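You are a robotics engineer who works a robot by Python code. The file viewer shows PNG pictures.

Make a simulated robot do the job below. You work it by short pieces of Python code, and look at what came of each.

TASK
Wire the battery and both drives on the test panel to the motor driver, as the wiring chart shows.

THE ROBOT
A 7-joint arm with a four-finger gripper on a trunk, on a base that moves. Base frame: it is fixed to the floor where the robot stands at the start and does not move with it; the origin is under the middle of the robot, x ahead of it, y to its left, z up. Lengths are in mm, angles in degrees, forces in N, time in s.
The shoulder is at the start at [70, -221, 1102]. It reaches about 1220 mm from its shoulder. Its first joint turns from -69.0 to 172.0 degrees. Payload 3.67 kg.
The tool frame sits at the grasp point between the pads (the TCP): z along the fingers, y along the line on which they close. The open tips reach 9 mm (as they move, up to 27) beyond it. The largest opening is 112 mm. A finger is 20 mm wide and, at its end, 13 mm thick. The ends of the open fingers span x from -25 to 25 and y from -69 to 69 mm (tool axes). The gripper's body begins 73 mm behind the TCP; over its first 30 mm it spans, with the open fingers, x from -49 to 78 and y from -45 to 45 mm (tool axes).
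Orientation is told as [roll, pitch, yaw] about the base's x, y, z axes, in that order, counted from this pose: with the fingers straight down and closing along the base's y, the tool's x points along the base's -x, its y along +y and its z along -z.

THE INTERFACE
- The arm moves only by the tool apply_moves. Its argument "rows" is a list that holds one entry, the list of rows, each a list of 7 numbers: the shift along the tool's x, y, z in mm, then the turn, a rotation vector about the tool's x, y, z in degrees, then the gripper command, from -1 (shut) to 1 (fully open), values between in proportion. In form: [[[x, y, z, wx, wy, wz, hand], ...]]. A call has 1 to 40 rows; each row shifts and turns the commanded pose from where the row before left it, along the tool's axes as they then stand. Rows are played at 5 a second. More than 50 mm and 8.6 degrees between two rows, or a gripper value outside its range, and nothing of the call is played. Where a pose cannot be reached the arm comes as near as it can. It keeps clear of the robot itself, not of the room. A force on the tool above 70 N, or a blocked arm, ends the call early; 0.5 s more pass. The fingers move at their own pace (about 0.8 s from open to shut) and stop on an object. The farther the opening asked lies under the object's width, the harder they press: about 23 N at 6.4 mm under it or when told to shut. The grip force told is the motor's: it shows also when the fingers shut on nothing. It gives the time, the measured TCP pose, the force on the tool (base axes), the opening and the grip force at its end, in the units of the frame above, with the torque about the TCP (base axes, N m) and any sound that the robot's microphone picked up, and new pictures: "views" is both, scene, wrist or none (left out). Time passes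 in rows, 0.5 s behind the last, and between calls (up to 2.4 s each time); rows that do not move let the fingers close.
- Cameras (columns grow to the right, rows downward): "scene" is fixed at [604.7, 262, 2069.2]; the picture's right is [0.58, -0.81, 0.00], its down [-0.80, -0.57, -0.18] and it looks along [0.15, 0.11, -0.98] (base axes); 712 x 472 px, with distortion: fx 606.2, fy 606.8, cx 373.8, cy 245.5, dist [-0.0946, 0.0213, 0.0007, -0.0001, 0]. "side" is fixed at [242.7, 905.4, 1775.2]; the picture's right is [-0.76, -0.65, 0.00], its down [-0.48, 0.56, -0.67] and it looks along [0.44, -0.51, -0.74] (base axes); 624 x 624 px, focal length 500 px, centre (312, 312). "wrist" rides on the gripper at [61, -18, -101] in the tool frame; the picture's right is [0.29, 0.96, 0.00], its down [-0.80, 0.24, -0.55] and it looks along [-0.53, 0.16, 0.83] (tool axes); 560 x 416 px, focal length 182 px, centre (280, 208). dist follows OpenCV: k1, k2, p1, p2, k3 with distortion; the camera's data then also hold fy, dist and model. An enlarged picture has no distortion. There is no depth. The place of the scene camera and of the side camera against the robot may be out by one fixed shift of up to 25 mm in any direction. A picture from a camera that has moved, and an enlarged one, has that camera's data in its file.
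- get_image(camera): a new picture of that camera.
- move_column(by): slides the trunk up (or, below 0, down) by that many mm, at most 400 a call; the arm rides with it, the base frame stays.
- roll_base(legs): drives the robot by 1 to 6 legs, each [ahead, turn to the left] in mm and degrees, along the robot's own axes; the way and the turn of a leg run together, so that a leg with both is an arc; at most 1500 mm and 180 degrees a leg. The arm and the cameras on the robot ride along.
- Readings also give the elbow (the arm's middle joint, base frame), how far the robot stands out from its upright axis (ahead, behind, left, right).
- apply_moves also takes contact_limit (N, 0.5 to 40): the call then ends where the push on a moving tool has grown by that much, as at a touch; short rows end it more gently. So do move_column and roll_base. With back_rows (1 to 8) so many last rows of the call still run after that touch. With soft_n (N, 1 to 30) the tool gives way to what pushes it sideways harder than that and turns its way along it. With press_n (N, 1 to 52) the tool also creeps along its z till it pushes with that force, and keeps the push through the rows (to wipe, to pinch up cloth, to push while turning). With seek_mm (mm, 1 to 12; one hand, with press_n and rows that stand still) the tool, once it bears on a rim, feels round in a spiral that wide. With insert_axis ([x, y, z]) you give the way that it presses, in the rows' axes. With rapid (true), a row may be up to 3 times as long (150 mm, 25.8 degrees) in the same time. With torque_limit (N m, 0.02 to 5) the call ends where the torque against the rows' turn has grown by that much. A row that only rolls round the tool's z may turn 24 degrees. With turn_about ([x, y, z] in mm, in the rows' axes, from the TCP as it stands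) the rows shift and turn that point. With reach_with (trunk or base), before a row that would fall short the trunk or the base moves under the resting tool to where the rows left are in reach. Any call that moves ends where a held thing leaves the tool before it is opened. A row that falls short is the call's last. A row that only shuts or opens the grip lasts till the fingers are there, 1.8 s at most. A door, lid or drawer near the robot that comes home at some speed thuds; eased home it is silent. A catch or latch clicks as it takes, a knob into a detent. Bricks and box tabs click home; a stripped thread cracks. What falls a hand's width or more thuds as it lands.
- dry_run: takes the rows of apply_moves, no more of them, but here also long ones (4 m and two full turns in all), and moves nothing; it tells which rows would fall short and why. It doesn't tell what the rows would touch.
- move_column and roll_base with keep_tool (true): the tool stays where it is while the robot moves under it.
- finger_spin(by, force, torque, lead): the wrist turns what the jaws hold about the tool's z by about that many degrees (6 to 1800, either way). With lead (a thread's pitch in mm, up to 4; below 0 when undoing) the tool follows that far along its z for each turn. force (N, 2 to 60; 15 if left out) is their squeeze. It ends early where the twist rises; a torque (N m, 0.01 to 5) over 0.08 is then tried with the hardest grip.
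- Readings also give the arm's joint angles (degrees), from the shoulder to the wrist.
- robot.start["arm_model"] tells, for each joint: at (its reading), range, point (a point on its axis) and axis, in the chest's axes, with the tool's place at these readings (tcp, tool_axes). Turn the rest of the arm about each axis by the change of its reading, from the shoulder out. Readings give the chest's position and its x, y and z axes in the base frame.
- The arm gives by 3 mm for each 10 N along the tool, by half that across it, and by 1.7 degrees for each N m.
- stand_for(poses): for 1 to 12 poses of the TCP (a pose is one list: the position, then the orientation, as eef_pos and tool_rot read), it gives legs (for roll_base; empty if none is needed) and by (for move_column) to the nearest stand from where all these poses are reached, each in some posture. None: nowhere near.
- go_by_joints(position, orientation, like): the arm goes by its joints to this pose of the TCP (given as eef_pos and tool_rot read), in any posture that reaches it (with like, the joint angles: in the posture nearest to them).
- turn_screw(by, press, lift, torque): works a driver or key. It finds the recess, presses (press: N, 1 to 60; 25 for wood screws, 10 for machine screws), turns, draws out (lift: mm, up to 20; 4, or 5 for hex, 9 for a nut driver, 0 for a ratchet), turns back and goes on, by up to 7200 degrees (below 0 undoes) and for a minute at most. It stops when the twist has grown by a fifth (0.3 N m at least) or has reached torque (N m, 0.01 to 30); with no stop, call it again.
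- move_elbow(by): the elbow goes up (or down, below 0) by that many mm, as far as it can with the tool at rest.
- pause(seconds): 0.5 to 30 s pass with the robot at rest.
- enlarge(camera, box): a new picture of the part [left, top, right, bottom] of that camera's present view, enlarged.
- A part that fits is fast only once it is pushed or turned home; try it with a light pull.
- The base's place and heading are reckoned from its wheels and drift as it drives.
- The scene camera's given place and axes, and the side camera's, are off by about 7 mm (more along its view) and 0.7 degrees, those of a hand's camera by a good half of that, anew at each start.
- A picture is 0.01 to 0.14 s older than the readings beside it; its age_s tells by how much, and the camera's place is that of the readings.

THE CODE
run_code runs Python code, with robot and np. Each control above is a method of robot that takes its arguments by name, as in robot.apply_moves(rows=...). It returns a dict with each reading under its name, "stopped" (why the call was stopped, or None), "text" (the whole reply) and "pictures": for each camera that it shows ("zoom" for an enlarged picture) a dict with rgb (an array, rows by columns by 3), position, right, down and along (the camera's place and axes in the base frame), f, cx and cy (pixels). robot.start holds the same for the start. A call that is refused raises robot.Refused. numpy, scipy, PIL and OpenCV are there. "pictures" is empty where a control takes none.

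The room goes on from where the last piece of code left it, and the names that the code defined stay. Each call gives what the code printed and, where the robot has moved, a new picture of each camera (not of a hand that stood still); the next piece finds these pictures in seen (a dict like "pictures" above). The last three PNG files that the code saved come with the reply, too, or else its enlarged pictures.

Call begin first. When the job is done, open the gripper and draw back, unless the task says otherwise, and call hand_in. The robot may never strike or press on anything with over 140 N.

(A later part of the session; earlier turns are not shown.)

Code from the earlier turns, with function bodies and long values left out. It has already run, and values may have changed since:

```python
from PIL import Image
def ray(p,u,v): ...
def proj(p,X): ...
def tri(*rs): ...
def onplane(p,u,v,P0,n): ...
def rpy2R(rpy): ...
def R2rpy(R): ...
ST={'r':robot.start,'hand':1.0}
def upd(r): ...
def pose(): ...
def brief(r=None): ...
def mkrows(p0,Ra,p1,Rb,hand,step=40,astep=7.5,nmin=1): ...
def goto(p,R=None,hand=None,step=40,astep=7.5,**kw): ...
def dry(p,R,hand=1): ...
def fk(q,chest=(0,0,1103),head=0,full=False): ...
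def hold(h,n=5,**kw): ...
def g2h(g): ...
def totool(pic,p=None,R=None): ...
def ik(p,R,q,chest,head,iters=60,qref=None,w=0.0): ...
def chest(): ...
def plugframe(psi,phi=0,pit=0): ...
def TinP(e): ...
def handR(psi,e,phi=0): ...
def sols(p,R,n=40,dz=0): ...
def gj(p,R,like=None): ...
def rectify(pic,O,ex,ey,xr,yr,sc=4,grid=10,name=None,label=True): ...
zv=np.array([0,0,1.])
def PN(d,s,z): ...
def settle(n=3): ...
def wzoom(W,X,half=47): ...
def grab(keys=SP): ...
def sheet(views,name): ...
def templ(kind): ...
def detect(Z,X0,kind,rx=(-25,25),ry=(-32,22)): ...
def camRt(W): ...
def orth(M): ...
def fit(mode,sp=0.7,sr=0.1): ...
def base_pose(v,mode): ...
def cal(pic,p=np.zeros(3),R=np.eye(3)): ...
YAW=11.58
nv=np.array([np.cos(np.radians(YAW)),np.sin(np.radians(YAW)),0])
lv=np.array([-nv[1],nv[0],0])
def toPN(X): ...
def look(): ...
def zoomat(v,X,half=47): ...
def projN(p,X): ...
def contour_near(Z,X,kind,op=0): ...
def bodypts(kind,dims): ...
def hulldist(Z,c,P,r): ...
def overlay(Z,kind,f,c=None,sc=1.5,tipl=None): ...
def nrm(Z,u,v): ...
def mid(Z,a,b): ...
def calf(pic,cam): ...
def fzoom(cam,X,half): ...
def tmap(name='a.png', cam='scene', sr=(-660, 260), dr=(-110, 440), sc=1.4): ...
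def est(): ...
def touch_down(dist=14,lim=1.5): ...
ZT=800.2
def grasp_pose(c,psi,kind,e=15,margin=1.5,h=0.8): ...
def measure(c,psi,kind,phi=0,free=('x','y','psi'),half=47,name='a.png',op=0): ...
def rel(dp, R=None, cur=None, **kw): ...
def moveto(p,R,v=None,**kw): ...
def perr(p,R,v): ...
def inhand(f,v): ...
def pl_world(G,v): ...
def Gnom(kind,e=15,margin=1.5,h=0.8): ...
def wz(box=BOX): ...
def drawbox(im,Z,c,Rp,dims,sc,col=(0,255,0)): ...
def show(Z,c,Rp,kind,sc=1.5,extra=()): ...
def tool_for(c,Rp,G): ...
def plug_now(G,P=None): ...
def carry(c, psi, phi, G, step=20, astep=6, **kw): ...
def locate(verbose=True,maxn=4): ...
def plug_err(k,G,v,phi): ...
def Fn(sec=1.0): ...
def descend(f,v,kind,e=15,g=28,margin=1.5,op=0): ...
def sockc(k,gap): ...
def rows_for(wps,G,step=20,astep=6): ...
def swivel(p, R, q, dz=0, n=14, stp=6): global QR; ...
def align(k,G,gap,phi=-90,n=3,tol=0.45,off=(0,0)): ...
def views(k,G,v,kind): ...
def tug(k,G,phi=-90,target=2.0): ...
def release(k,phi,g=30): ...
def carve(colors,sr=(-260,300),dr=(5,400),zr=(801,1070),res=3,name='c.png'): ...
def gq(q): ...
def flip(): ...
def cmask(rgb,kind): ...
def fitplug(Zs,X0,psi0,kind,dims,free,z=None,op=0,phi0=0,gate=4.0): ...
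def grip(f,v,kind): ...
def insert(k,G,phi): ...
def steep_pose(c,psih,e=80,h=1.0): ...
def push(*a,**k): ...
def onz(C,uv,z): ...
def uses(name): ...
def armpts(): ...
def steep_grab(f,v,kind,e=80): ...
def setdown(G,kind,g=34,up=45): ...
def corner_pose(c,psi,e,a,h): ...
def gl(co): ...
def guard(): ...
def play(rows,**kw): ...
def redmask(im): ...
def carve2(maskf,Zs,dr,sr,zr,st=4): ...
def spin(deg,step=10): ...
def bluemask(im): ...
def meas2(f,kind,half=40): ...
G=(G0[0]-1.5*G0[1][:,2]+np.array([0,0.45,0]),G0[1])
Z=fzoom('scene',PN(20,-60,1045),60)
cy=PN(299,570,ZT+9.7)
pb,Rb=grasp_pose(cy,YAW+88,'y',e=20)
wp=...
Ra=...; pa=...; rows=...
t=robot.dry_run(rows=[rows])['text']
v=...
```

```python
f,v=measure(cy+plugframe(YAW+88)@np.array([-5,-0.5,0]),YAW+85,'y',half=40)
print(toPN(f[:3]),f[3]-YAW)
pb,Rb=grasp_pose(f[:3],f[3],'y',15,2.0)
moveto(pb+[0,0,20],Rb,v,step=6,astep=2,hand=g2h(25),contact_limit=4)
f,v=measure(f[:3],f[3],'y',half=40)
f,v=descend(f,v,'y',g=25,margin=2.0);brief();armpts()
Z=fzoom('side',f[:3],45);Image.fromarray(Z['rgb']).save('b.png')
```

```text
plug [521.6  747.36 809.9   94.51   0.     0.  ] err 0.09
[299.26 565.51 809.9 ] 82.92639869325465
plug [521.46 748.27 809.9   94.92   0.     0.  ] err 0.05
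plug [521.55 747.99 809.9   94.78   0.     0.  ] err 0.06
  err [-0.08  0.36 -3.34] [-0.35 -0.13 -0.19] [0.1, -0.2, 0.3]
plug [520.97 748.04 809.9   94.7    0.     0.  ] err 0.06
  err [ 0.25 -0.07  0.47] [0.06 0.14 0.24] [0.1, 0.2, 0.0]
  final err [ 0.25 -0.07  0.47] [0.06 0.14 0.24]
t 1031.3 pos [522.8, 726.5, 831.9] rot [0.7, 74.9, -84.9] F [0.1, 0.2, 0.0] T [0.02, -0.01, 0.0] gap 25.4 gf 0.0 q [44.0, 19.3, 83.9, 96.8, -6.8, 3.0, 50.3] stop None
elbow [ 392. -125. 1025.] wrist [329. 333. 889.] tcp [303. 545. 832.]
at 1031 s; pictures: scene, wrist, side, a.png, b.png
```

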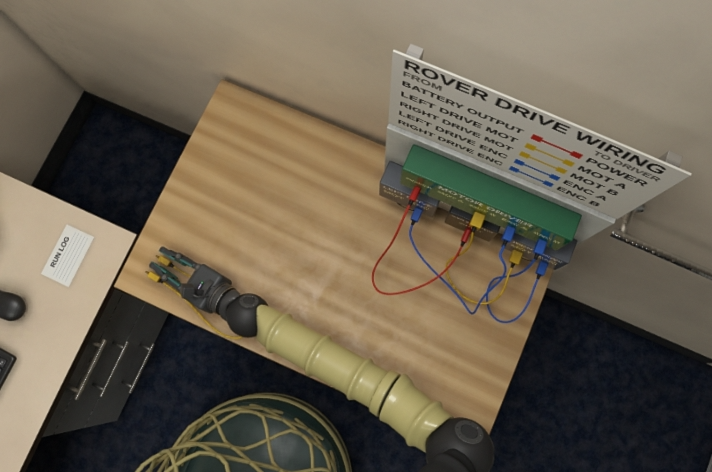

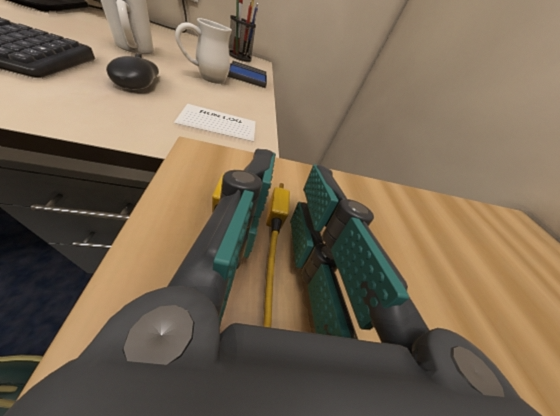

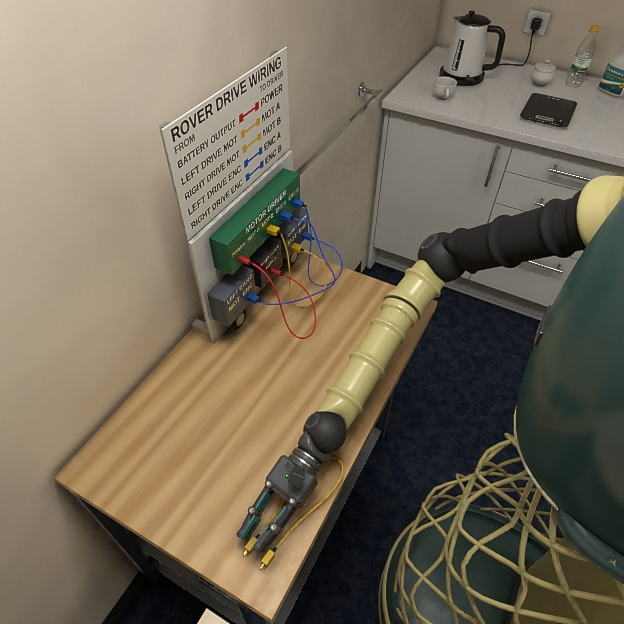

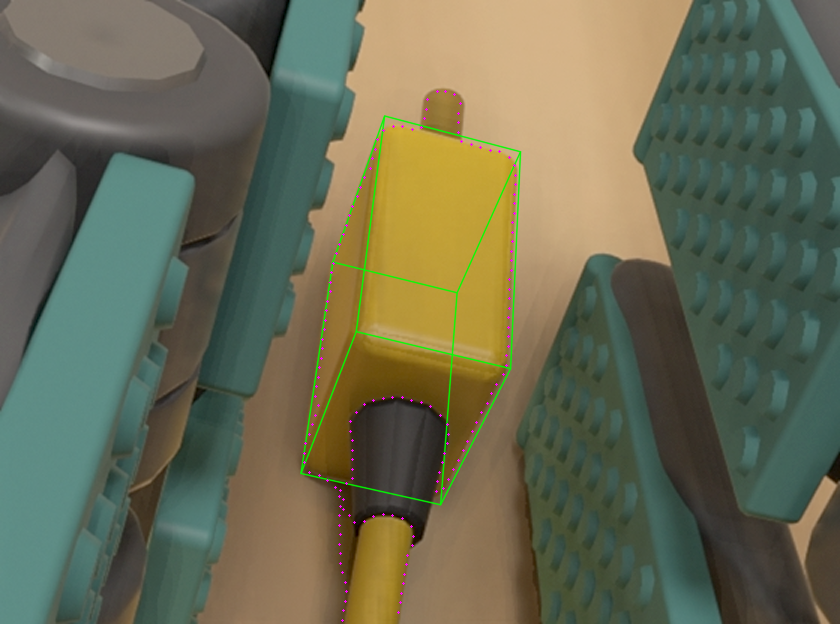

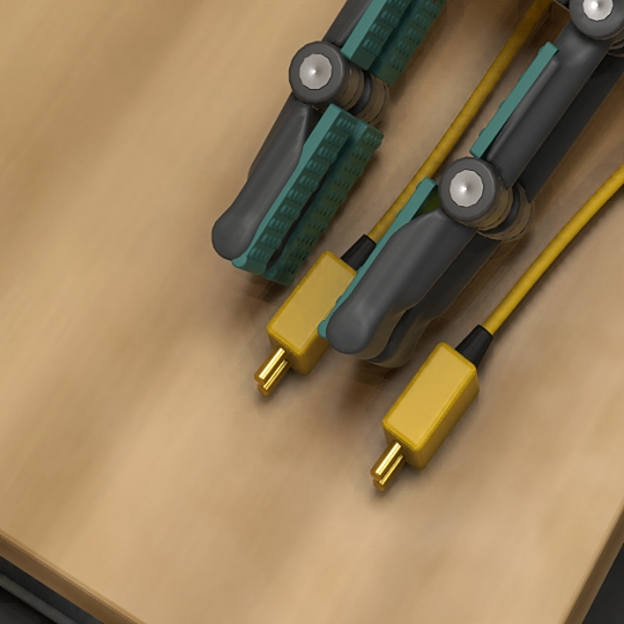

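```python
G=grip(f,v,'y');print(G[0])
rel([0,0,25],step=6,contact_limit=4)
v=look();c,Rp=plug_now(G,v['P'])
Image.fromarray(show(zoomat(v,c,40),c,Rp,'y')).save('a.png')
wps=[(PN(200,545,865),YAW+68,0),(PN(110,480,890),YAW+45,0)]
rows=rows_for(wps,G,step=12,astep=3)
t=robot.dry_run(rows=[rows])['text'];print(len(rows),t[:300])
play(rows);brief();armpts()
```

```text
t 1033.2 pos [523.1, 726.2, 831.7] rot [0.6, 75.0, -85.0] F [-0.3, 0.4, -0.5] T [0.03, 0.0, 0.01] gap 13.2 gf 23.0 q [44.0, 19.3, 84.0, 96.7, -6.8, 3.0, 50.3] stop None
[-15.31  -0.4   26.17]
19 every row is in reach
t 1039.6 pos [712.2, 683.2, 909.7] rot [-0.8, 74.7, -123.7] F [-0.3, -0.3, -0.3] T [0.03, 0.03, -0.01] gap 13.2 gf 22.4 q [32.5, 19.9, 108.3, 101.1, -15.9, 30.5, 55.7] stop None
elbow [ 460. -131.  973.] wrist [276. 314. 968.] tcp [125. 466. 910.]
at 1040 s; pictures: scene, wrist, side, a.png
```

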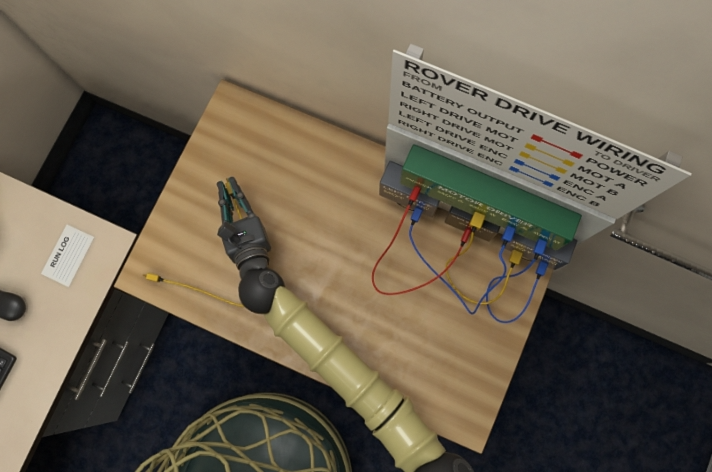

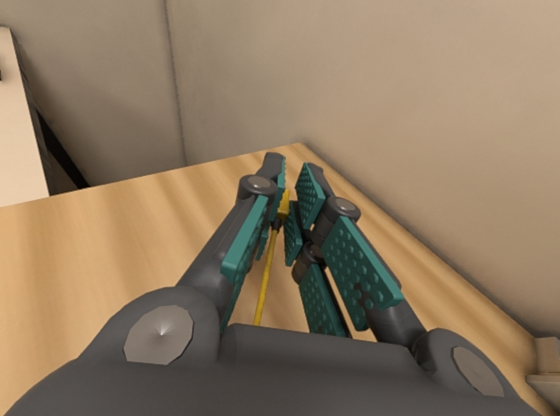

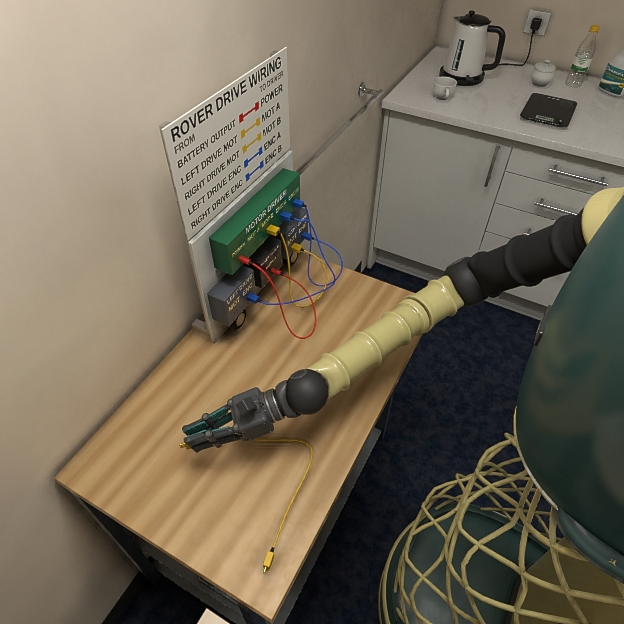

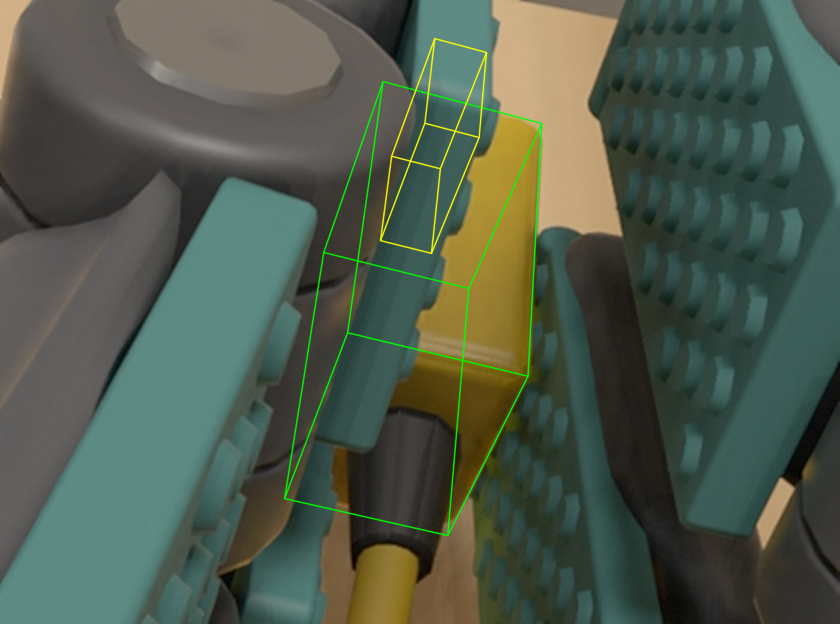

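```python
wps=[(PN(85,380,915),YAW+25,-30),(PN(70,280,918),YAW+8,-70),(PN(60,215,912),YAW,-90),(sockc('LM',35)+lv*15,YAW,-90)]
rows=rows_for(wps,G,step=15,astep=5)
t=robot.dry_run(rows=[rows])['text'];print(len(rows),t[:400])
if 'every row' in t:
    play(rows_for(wps[:2],G,step=15,astep=5));brief();armpts()
    play(rows_for(wps[2:],G,step=8,astep=3),contact_limit=3.5);brief();armpts()
Z=fzoom('side',PN(100,190,900),90);Image.fromarray(Z['rgb']).save('a.png')
```

```text
25 every row is in reach
t 1043.4 pos [776.4, 526.5, 926.8] rot [84.7, 19.2, -86.8] F [0.9, -0.1, 0.5] T [0.02, -0.01, 0.02] gap 13.2 gf 22.6 q [34.8, 20.6, 100.6, 102.1, -47.2, 83.0, 19.5] stop None
elbow [ 448. -136.  982.] wrist [313. 325. 947.] tcp [ 94. 299. 928.]
t 1047.9 pos [820.3, 435.2, 910.3] rot [90.0, -0.2, -93.4] F [0.2, 0.6, -0.3] T [0.03, -0.01, 0.0] gap 13.2 gf 22.9 q [37.2, 26.3, 97.8, 99.4, -49.4, 88.1, 8.3] stop None
elbow [ 444. -187. 1008.] wrist [285. 257. 910.] tcp [ 71. 200. 910.]
at 1048 s; pictures: scene, wrist, side, a.png
```

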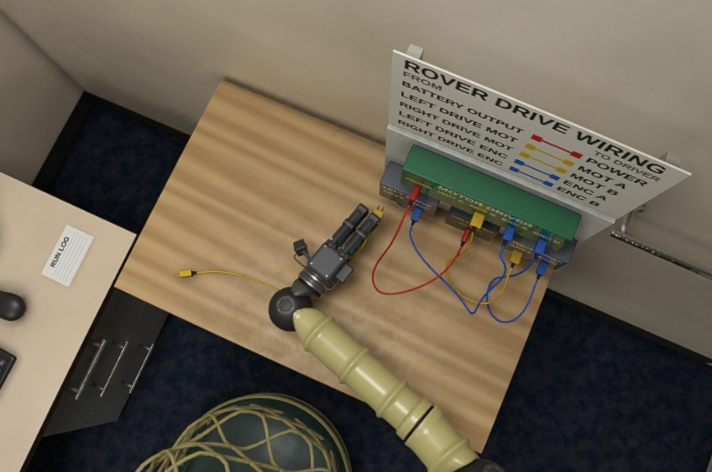

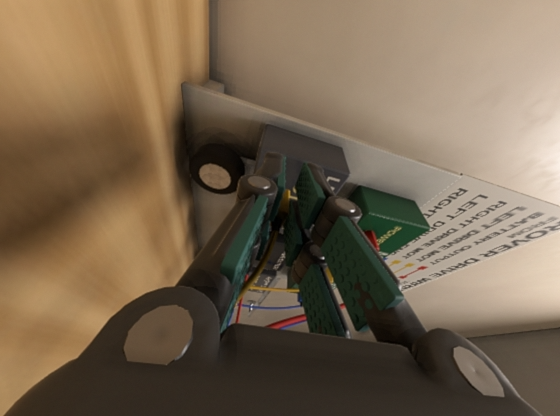

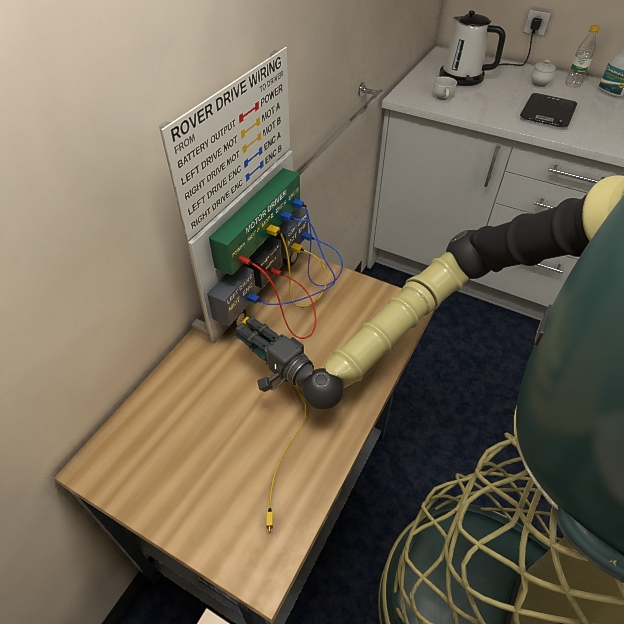

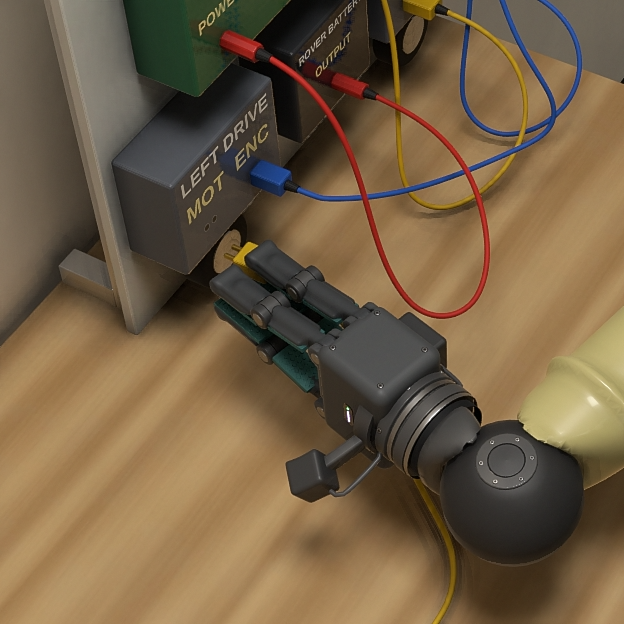

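```python
v=locate(True)
v=align('LM',G,25,-90,n=1)
v=align('LM',G,13.5,-90)
v=locate(True);plug_err('LM',G,v,-90)
views('LM',G,v,'y')
```

```text
located by [] corr [0. 0. 0.] cost 0.0
  tip(d,s,z) [25.64 14.96 -0.27] front [35.64 14.95 -0.27] ang(n,l,z) [-0.16 -0.    0.02] F(n,l,z) [-0.43  0.39  0.  ]
  tip(d,s,z) [14.43 -0.04  1.44] front [24.43 -0.04  1.44] ang(n,l,z) [-0.16 -0.02  0.01] F(n,l,z) [-0.32 -0.55 -0.4 ]
  tip(d,s,z) [14.44 -0.06  1.41] front [24.44 -0.06  1.41] ang(n,l,z) [-0.15 -0.02  0.01] F(n,l,z) [-0.63 -0.08 -0.6 ]
  tip(d,s,z) [ 3.4  -0.94 -0.63] front [13.4  -0.94 -0.61] ang(n,l,z) [0.34 0.1  0.01] F(n,l,z) [-0.22 -0.06 -0.3 ]
  tip(d,s,z) [ 3.29 -0.08 -0.5 ] front [13.29 -0.07 -0.51] ang(n,l,z) [-0.08 -0.06 -0.02] F(n,l,z) [ 0.02 -0.92 -0.3 ]
  tip(d,s,z) [3.37 1.03 0.09] front [13.37  1.03  0.08] ang(n,l,z) [-0.05 -0.06  0.01] F(n,l,z) [-0.18 -0.88  0.7 ]
  located by [] corr [0. 0. 0.] cost 0.0
  tip(d,s,z) [3.37 1.03 0.09] front [13.37  1.03  0.08] ang(n,l,z) [-0.05 -0.06  0.01] F(n,l,z) [-0.18 -0.88 -0.3 ]
at 1056 s; pictures: scene, wrist, side, a.png, b.png, c.png
```

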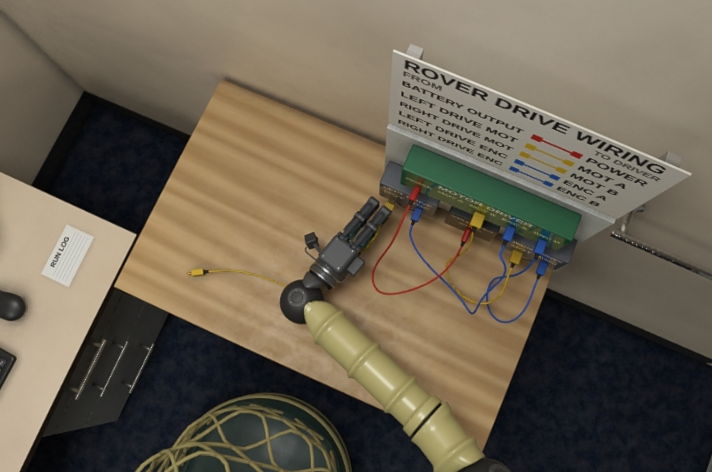

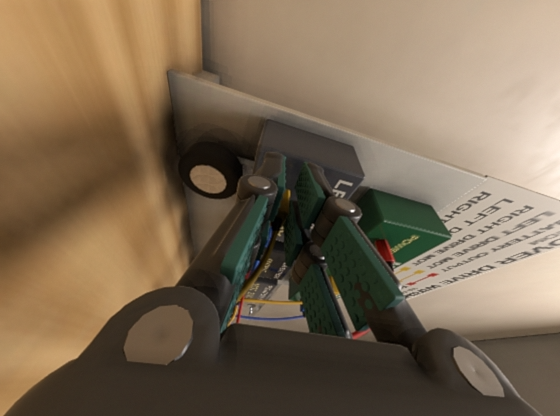

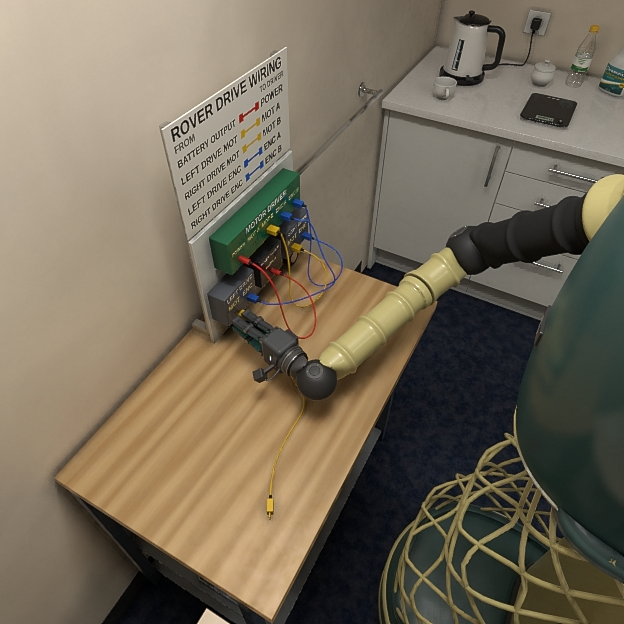

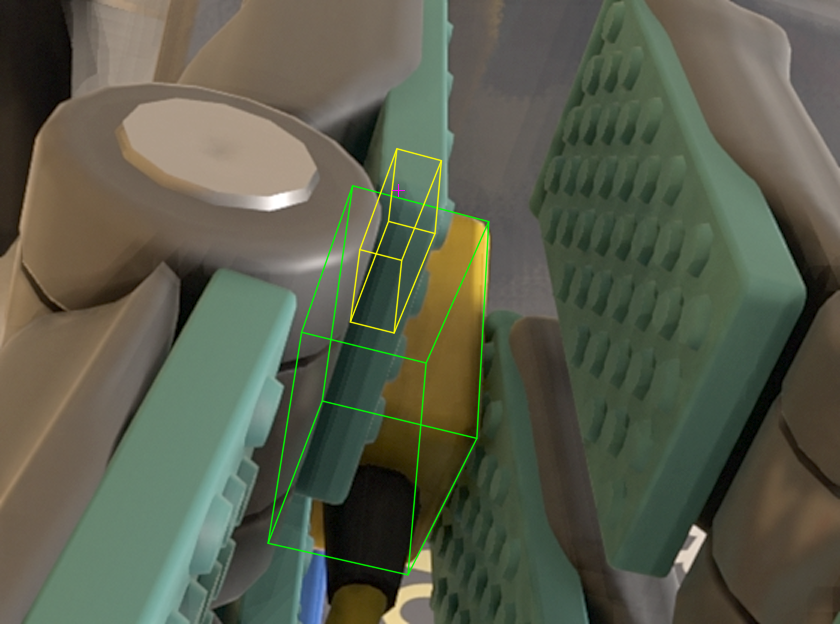

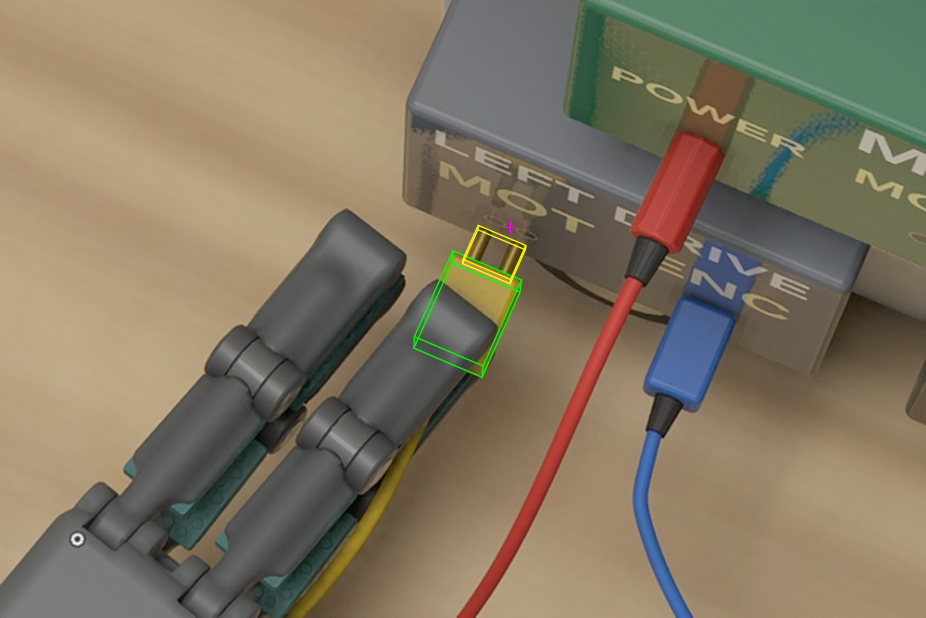

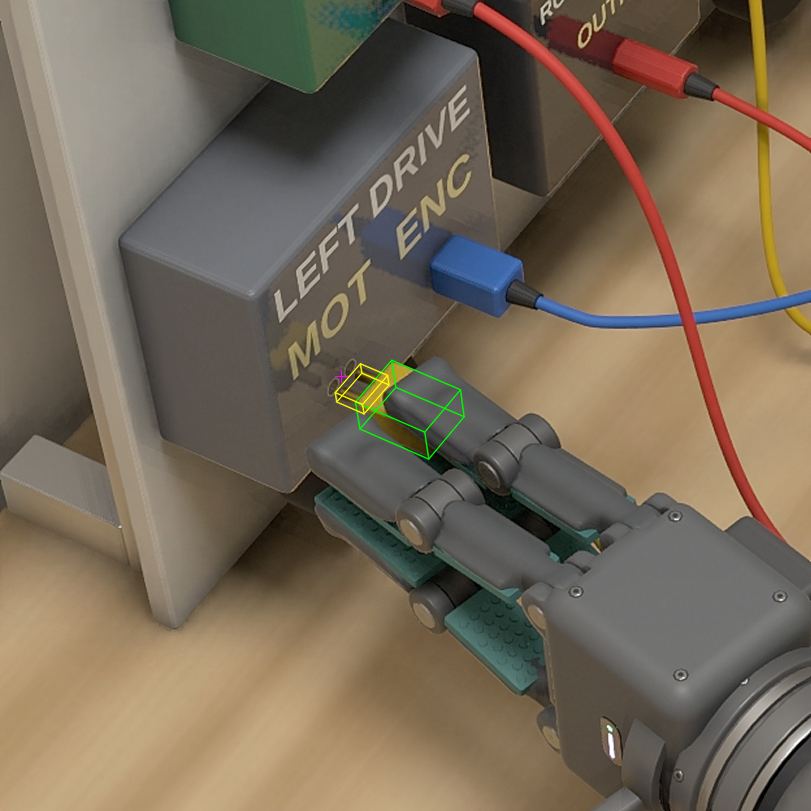

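```python
v=align('LM',G,13.5,-90,n=4,tol=0.55)
e,_=plug_err('LM',G,v,-90)
if np.hypot(e[1],e[2])<0.8:
    ok,v=insert('LM',G,-90);print(ok)
views('LM',G,v,'y')
```

```text
tip(d,s,z) [3.38 1.   0.09] front [13.38  1.    0.08] ang(n,l,z) [-0.05 -0.06  0.01] F(n,l,z) [-0.76  0.26 -0.1 ]
  tip(d,s,z) [ 4.58 -0.81  0.93] front [14.58 -0.81  0.91] ang(n,l,z) [-0.12 -0.09 -0.  ] F(n,l,z) [-0.59  0.63 -0.3 ]
  tip(d,s,z) [3.38 0.17 0.13] front [13.38  0.16  0.12] ang(n,l,z) [-0.13 -0.09  0.01] F(n,l,z) [-0.2   0.04  0.3 ]
  tip(d,s,z) [3.38 0.17 0.13] front [13.38  0.16  0.12] ang(n,l,z) [-0.13 -0.09  0.01] F(n,l,z) [-0.2   0.04  0.3 ]
  tip(d,s,z) [3.35 0.16 0.17] front [13.35  0.16  0.15] ang(n,l,z) [-0.13 -0.09  0.01] F(n,l,z) [-0.26 -0.25 -0.1 ]
  F [-4.    0.41  0.1 ] T [ 0.01 -0.   -0.1 ] []
  tip(d,s,z) [-3.93 -0.95 -0.43] front [ 6.07 -0.93 -0.45] ang(n,l,z) [-0.14 -0.08 -0.12] F(n,l,z) [-4.63 -0.68  0.  ]
   >> heard: snap
  F [-14.53  -4.17  -0.2 ] T [-0.02 -0.08 -0.4 ] ['heard: snap']
  tip(d,s,z) [-9.97  0.76 -0.33] front [ 0.03  0.87 -0.36] ang(n,l,z) [-0.12 -0.17 -0.68] F(n,l,z) [-15.03  -5.09   0.3 ]
True
at 1066 s; pictures: scene, wrist, side, a.png, b.png, c.png
```

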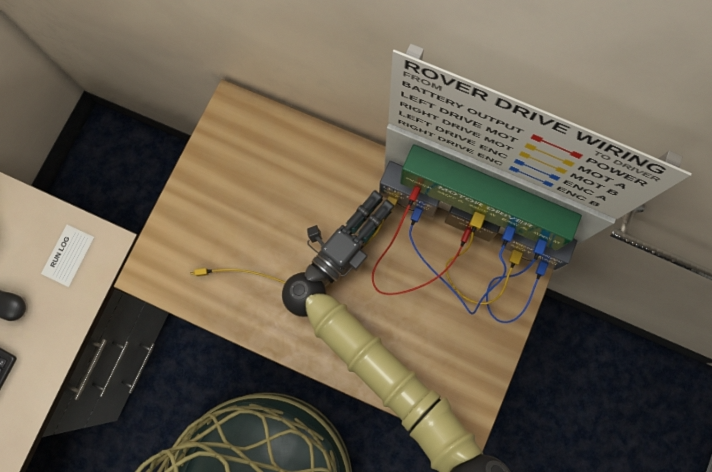

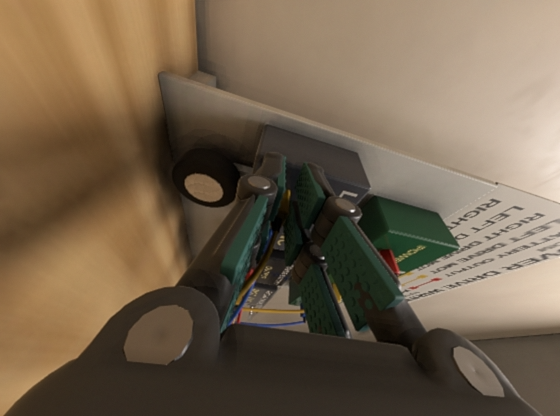

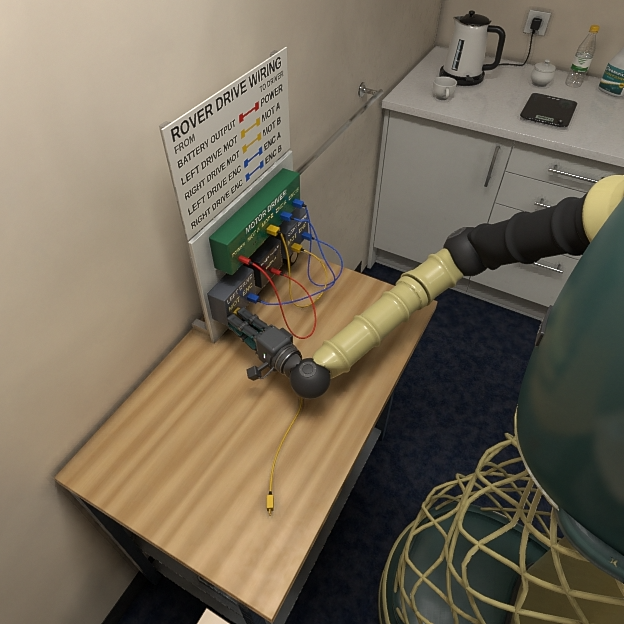

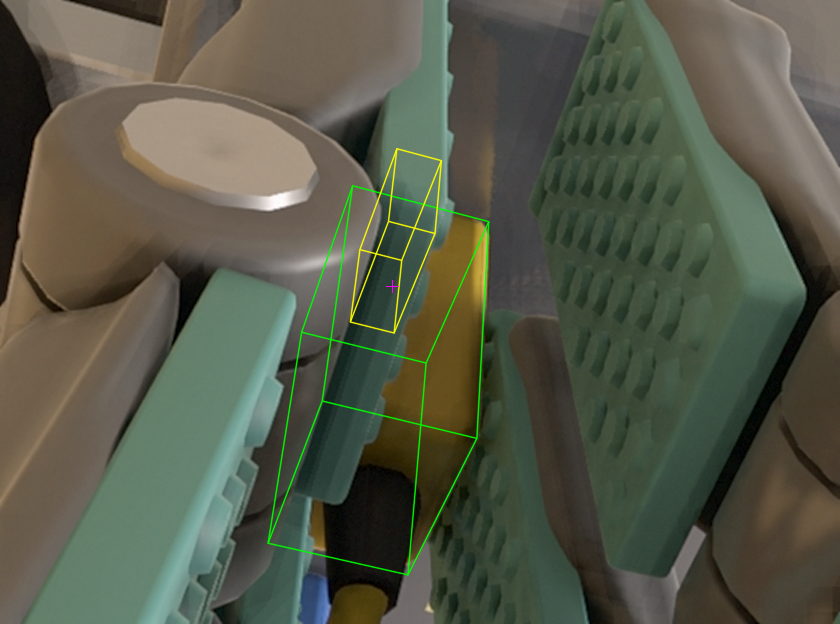

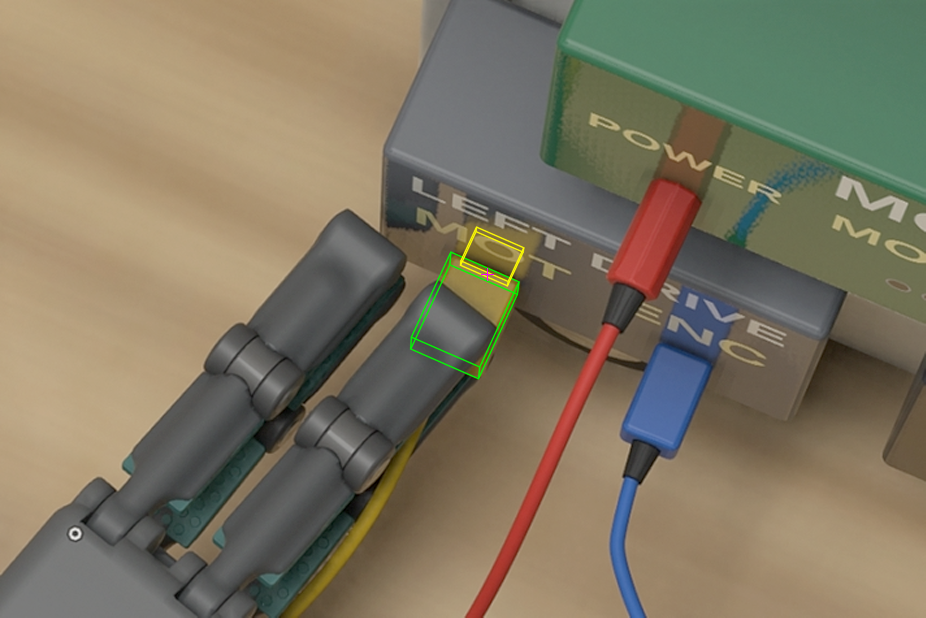

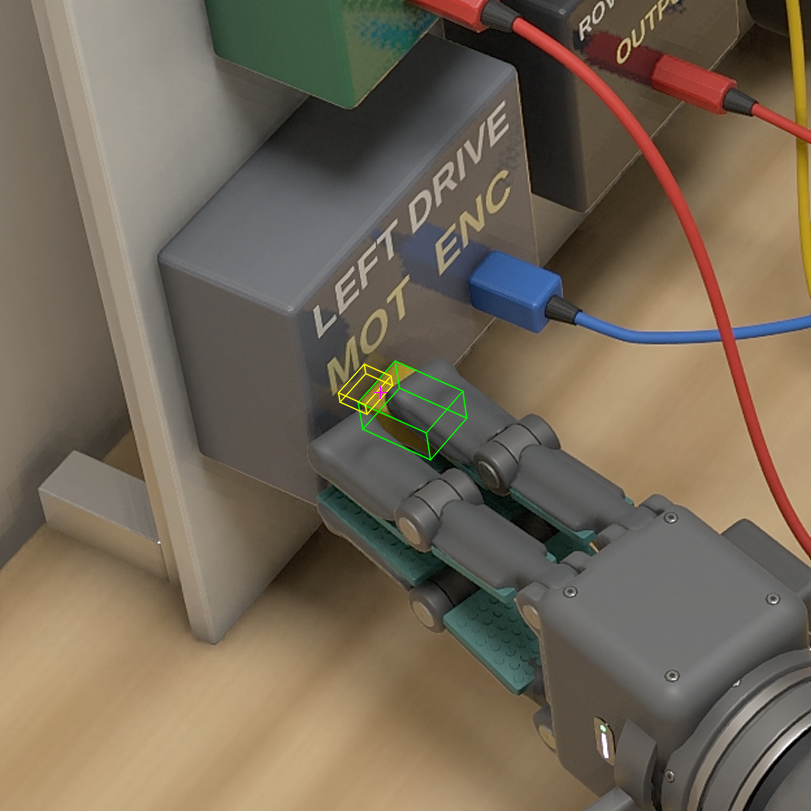

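```python
e=tug('LM',G,-90)
release('LM',-90,28)
rel(-nv*15+lv*30+[0,0,25],step=8,contact_limit=3)
rel(-nv*20+lv*30+[0,0,70],step=12,contact_limit=3);brief()
Z=fzoom('side',PN(180,330,830),140);Image.fromarray(Z['rgb']).save('a.png')
Z=fzoom('scene',PN(290,465,810),50);Image.fromarray(Z['rgb']).save('b.png')
```

```text
F0 [-15.32  -5.54  -0.5 ]
  F [-8.48 -1.02  0.9 ]
  F [-2.23 -3.93 -1.7 ]
  F [ 0.34 -2.32  0.5 ]
  F [ 2.02 -0.11  0.1 ]
  tip(d,s,z) [-10.36   0.42  -0.68] front [-0.36  0.37 -0.68] ang(n,l,z) [0.28 0.01 0.26] F(n,l,z) [ 2.82 -1.19 -0.5 ]
t 1082.9 pos [770.4, 492.8, 1004.8] rot [90.0, 0.3, -93.4] F [-0.9, 0.2, 0.3] T [-0.03, 0.01, 0.03] gap 27.8 gf 0.0 q [39.3, 21.9, 98.8, 108.4, -48.0, 96.0, -2.6] stop None
at 1083 s; pictures: scene, wrist, side, a.png, b.png
```

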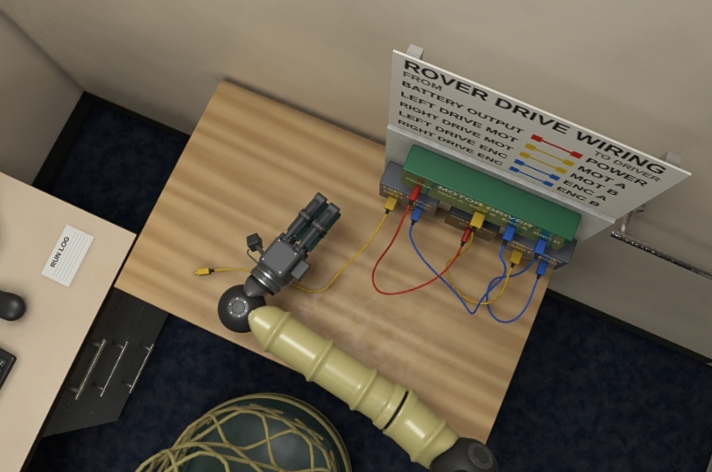

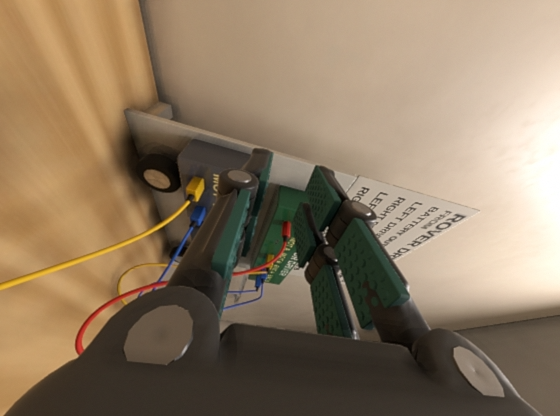

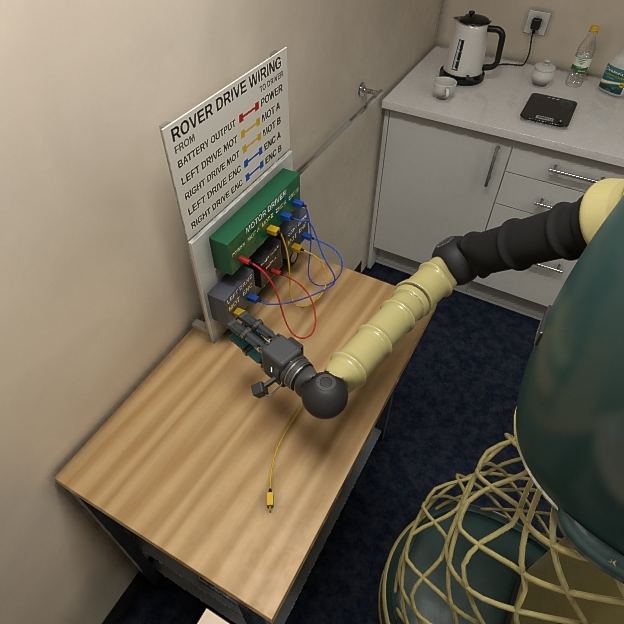

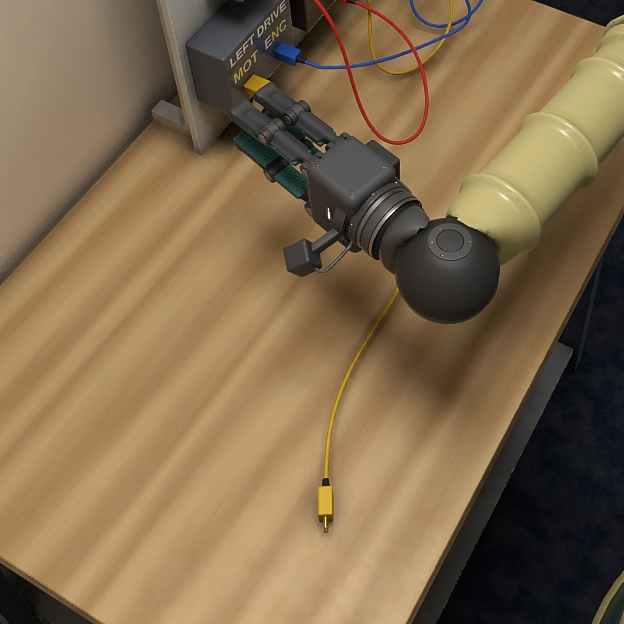

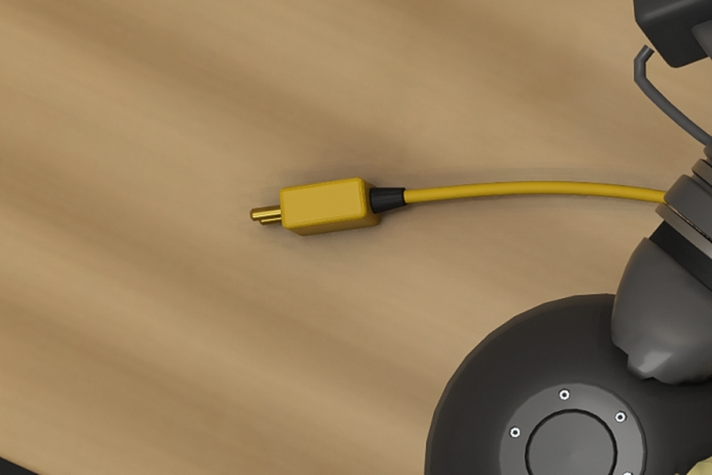

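```python
Z=fzoom('scene',PN(290,465,810),50)
X=onz(Z,(323,203),ZT+19.4);X2=onz(Z,(283,208),ZT+19.4);X3=onz(Z,(362,198),ZT+19.4);psi=np.degrees(np.arctan2(*(X2-X3)[[1,0]]));X[2]=ZT+9.7;print(toPN(X),psi-YAW)
pb,Rb=steep_pose(X,psi,80,h=40)
wp=[(PN(170,340,1010),handR(YAW+40,30,-20)),(PN(250,440,950),handR(YAW+90,55,0)),(pb,Rb)]
pa,Ra=pose();rows=[]
for p_,R_ in wp:
    rows+=mkrows(pa,Ra,p_,R_,g2h(28),20,6);pa,Ra=p_,R_
t=robot.dry_run(rows=[rows])['text'];print(len(rows),t[:400])
if 'every row' in t:
    play(rows);brief();armpts()
    f,v=measure(X,psi,'y',half=40);print(toPN(f[:3]),f[3]-YAW)
```

```text
[285.   477.55 809.9 ] 121.07186938631365
30 every row is in reach
t 1089.3 pos [547.0, 672.4, 871.0] rot [-0.5, 10.0, -47.2] F [0.1, -0.2, 1.0] T [0.02, 0.05, 0.01] gap 27.8 gf 0.1 q [55.9, 8.1, 91.5, 98.4, 61.7, 83.2, -32.5] stop None
elbow [ 307.  -25. 1099.] wrist [ 267.  454. 1090.] tcp [288. 486. 872.]
plug [553.6  665.24 809.9  134.81   0.     0.  ] err 0.33
[284.39 478.64 809.9 ] 123.22620174478676
at 1090 s; pictures: scene, wrist, side, a.png
```

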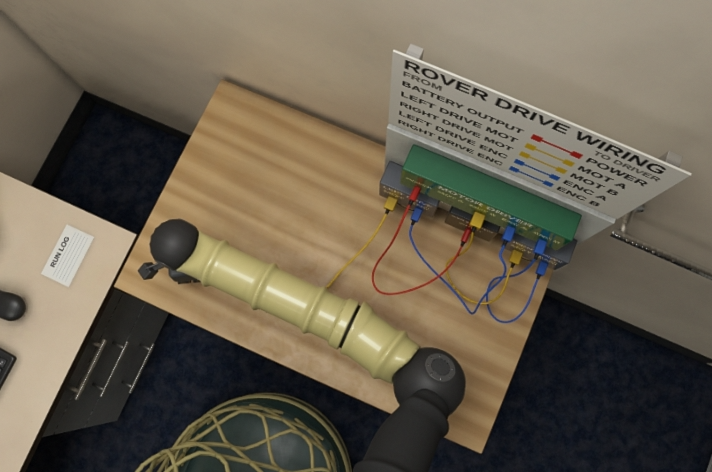

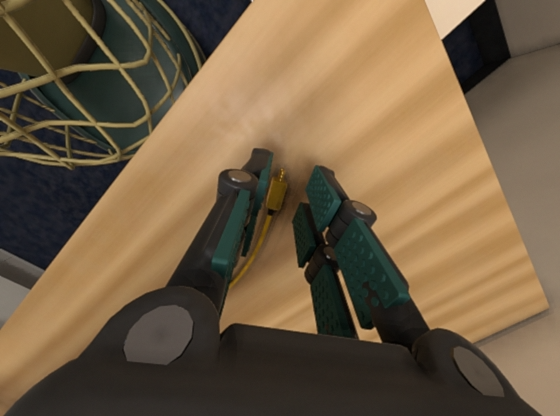

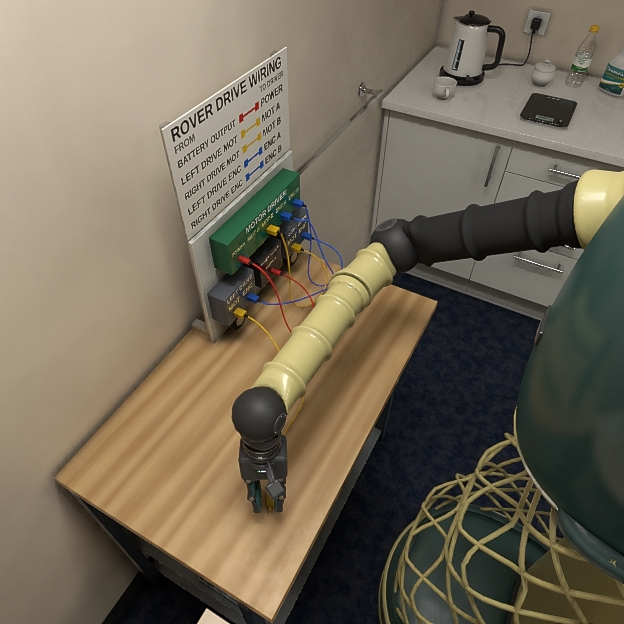

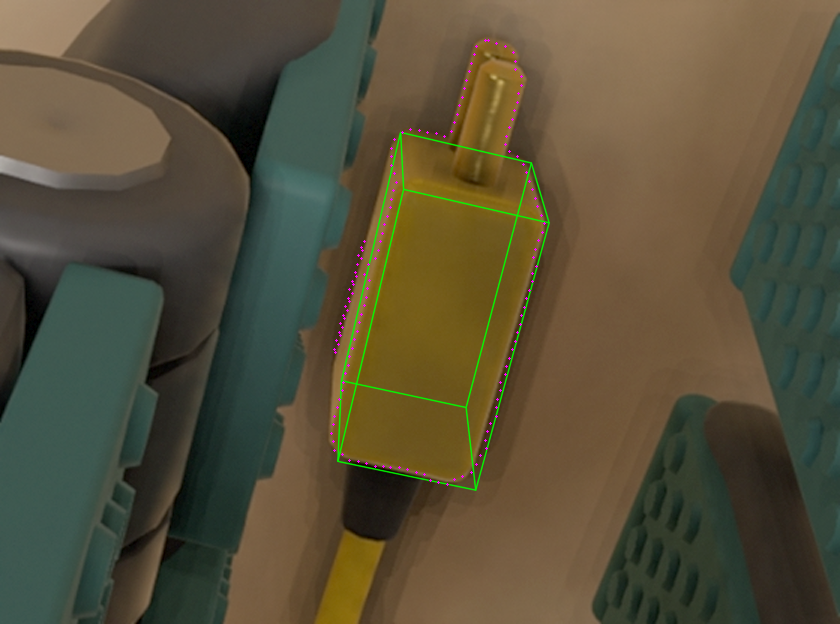

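```python
f[3]-=1.5
pb,Rb=steep_pose(f[:3],f[3],86,h=19)
moveto(pb,Rb,v,step=6,astep=3,hand=g2h(26),contact_limit=4)
f,v=measure(f[:3],f[3],'y',half=40)
pb,Rb=steep_pose(f[:3],f[3],86,h=13.0)
moveto(pb,Rb,v,step=2,nmin=2,contact_limit=3)
v=look();print(perr(pb,Rb,v))
G=grip(f,v,'y')
rel([0,0,10],step=4)
c,Rp=plug_now(G);psi=np.degrees(np.arctan2(Rp[1,0],Rp[0,0]))
cc=PN(265,475,ZT+20);psi=psi-12
rows=rows_for([(cc,psi,47)],G,step=5,astep=4)
t=robot.dry_run(rows=[rows])['text'];print(t[:300])
if 'every row' in t: play(rows,contact_limit=3)
brief();armpts()
Image.fromarray(robot.enlarge(camera='wrist',box=[220,150,350,260])['pictures']['zoom']['rgb']).save('b.png')
```

```text
plug [554.17 664.8  809.9  132.98   0.     0.  ] err 0.25
(array([ 0.72,  0.56, -0.29]), array([ 0.11,  0.07, -0.19]))
t 1095.3 pos [546.2, 673.6, 842.1] rot [0.2, 4.2, -46.9] F [0.0, -0.2, 0.6] T [-0.01, 0.02, 0.01] gap 13.1 gf 23.2 q [56.3, 5.8, 87.6, 95.9, 58.2, 84.3, -30.7] stop None
every row is in reach
t 1099.3 pos [587.9, 688.8, 839.1] rot [-47.0, 2.7, -61.4] F [-0.6, 0.4, -0.3] T [0.01, -0.01, 0.02] gap 13.1 gf 22.8 q [59.1, -8.7, 88.3, 54.4, 99.6, 105.1, -41.1] stop None
elbow [ 301.  127. 1128.] wrist [ 89. 537. 990.] tcp [246. 496. 839.]
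at 1099 s; pictures: scene, wrist, side, a.png, b.png
```

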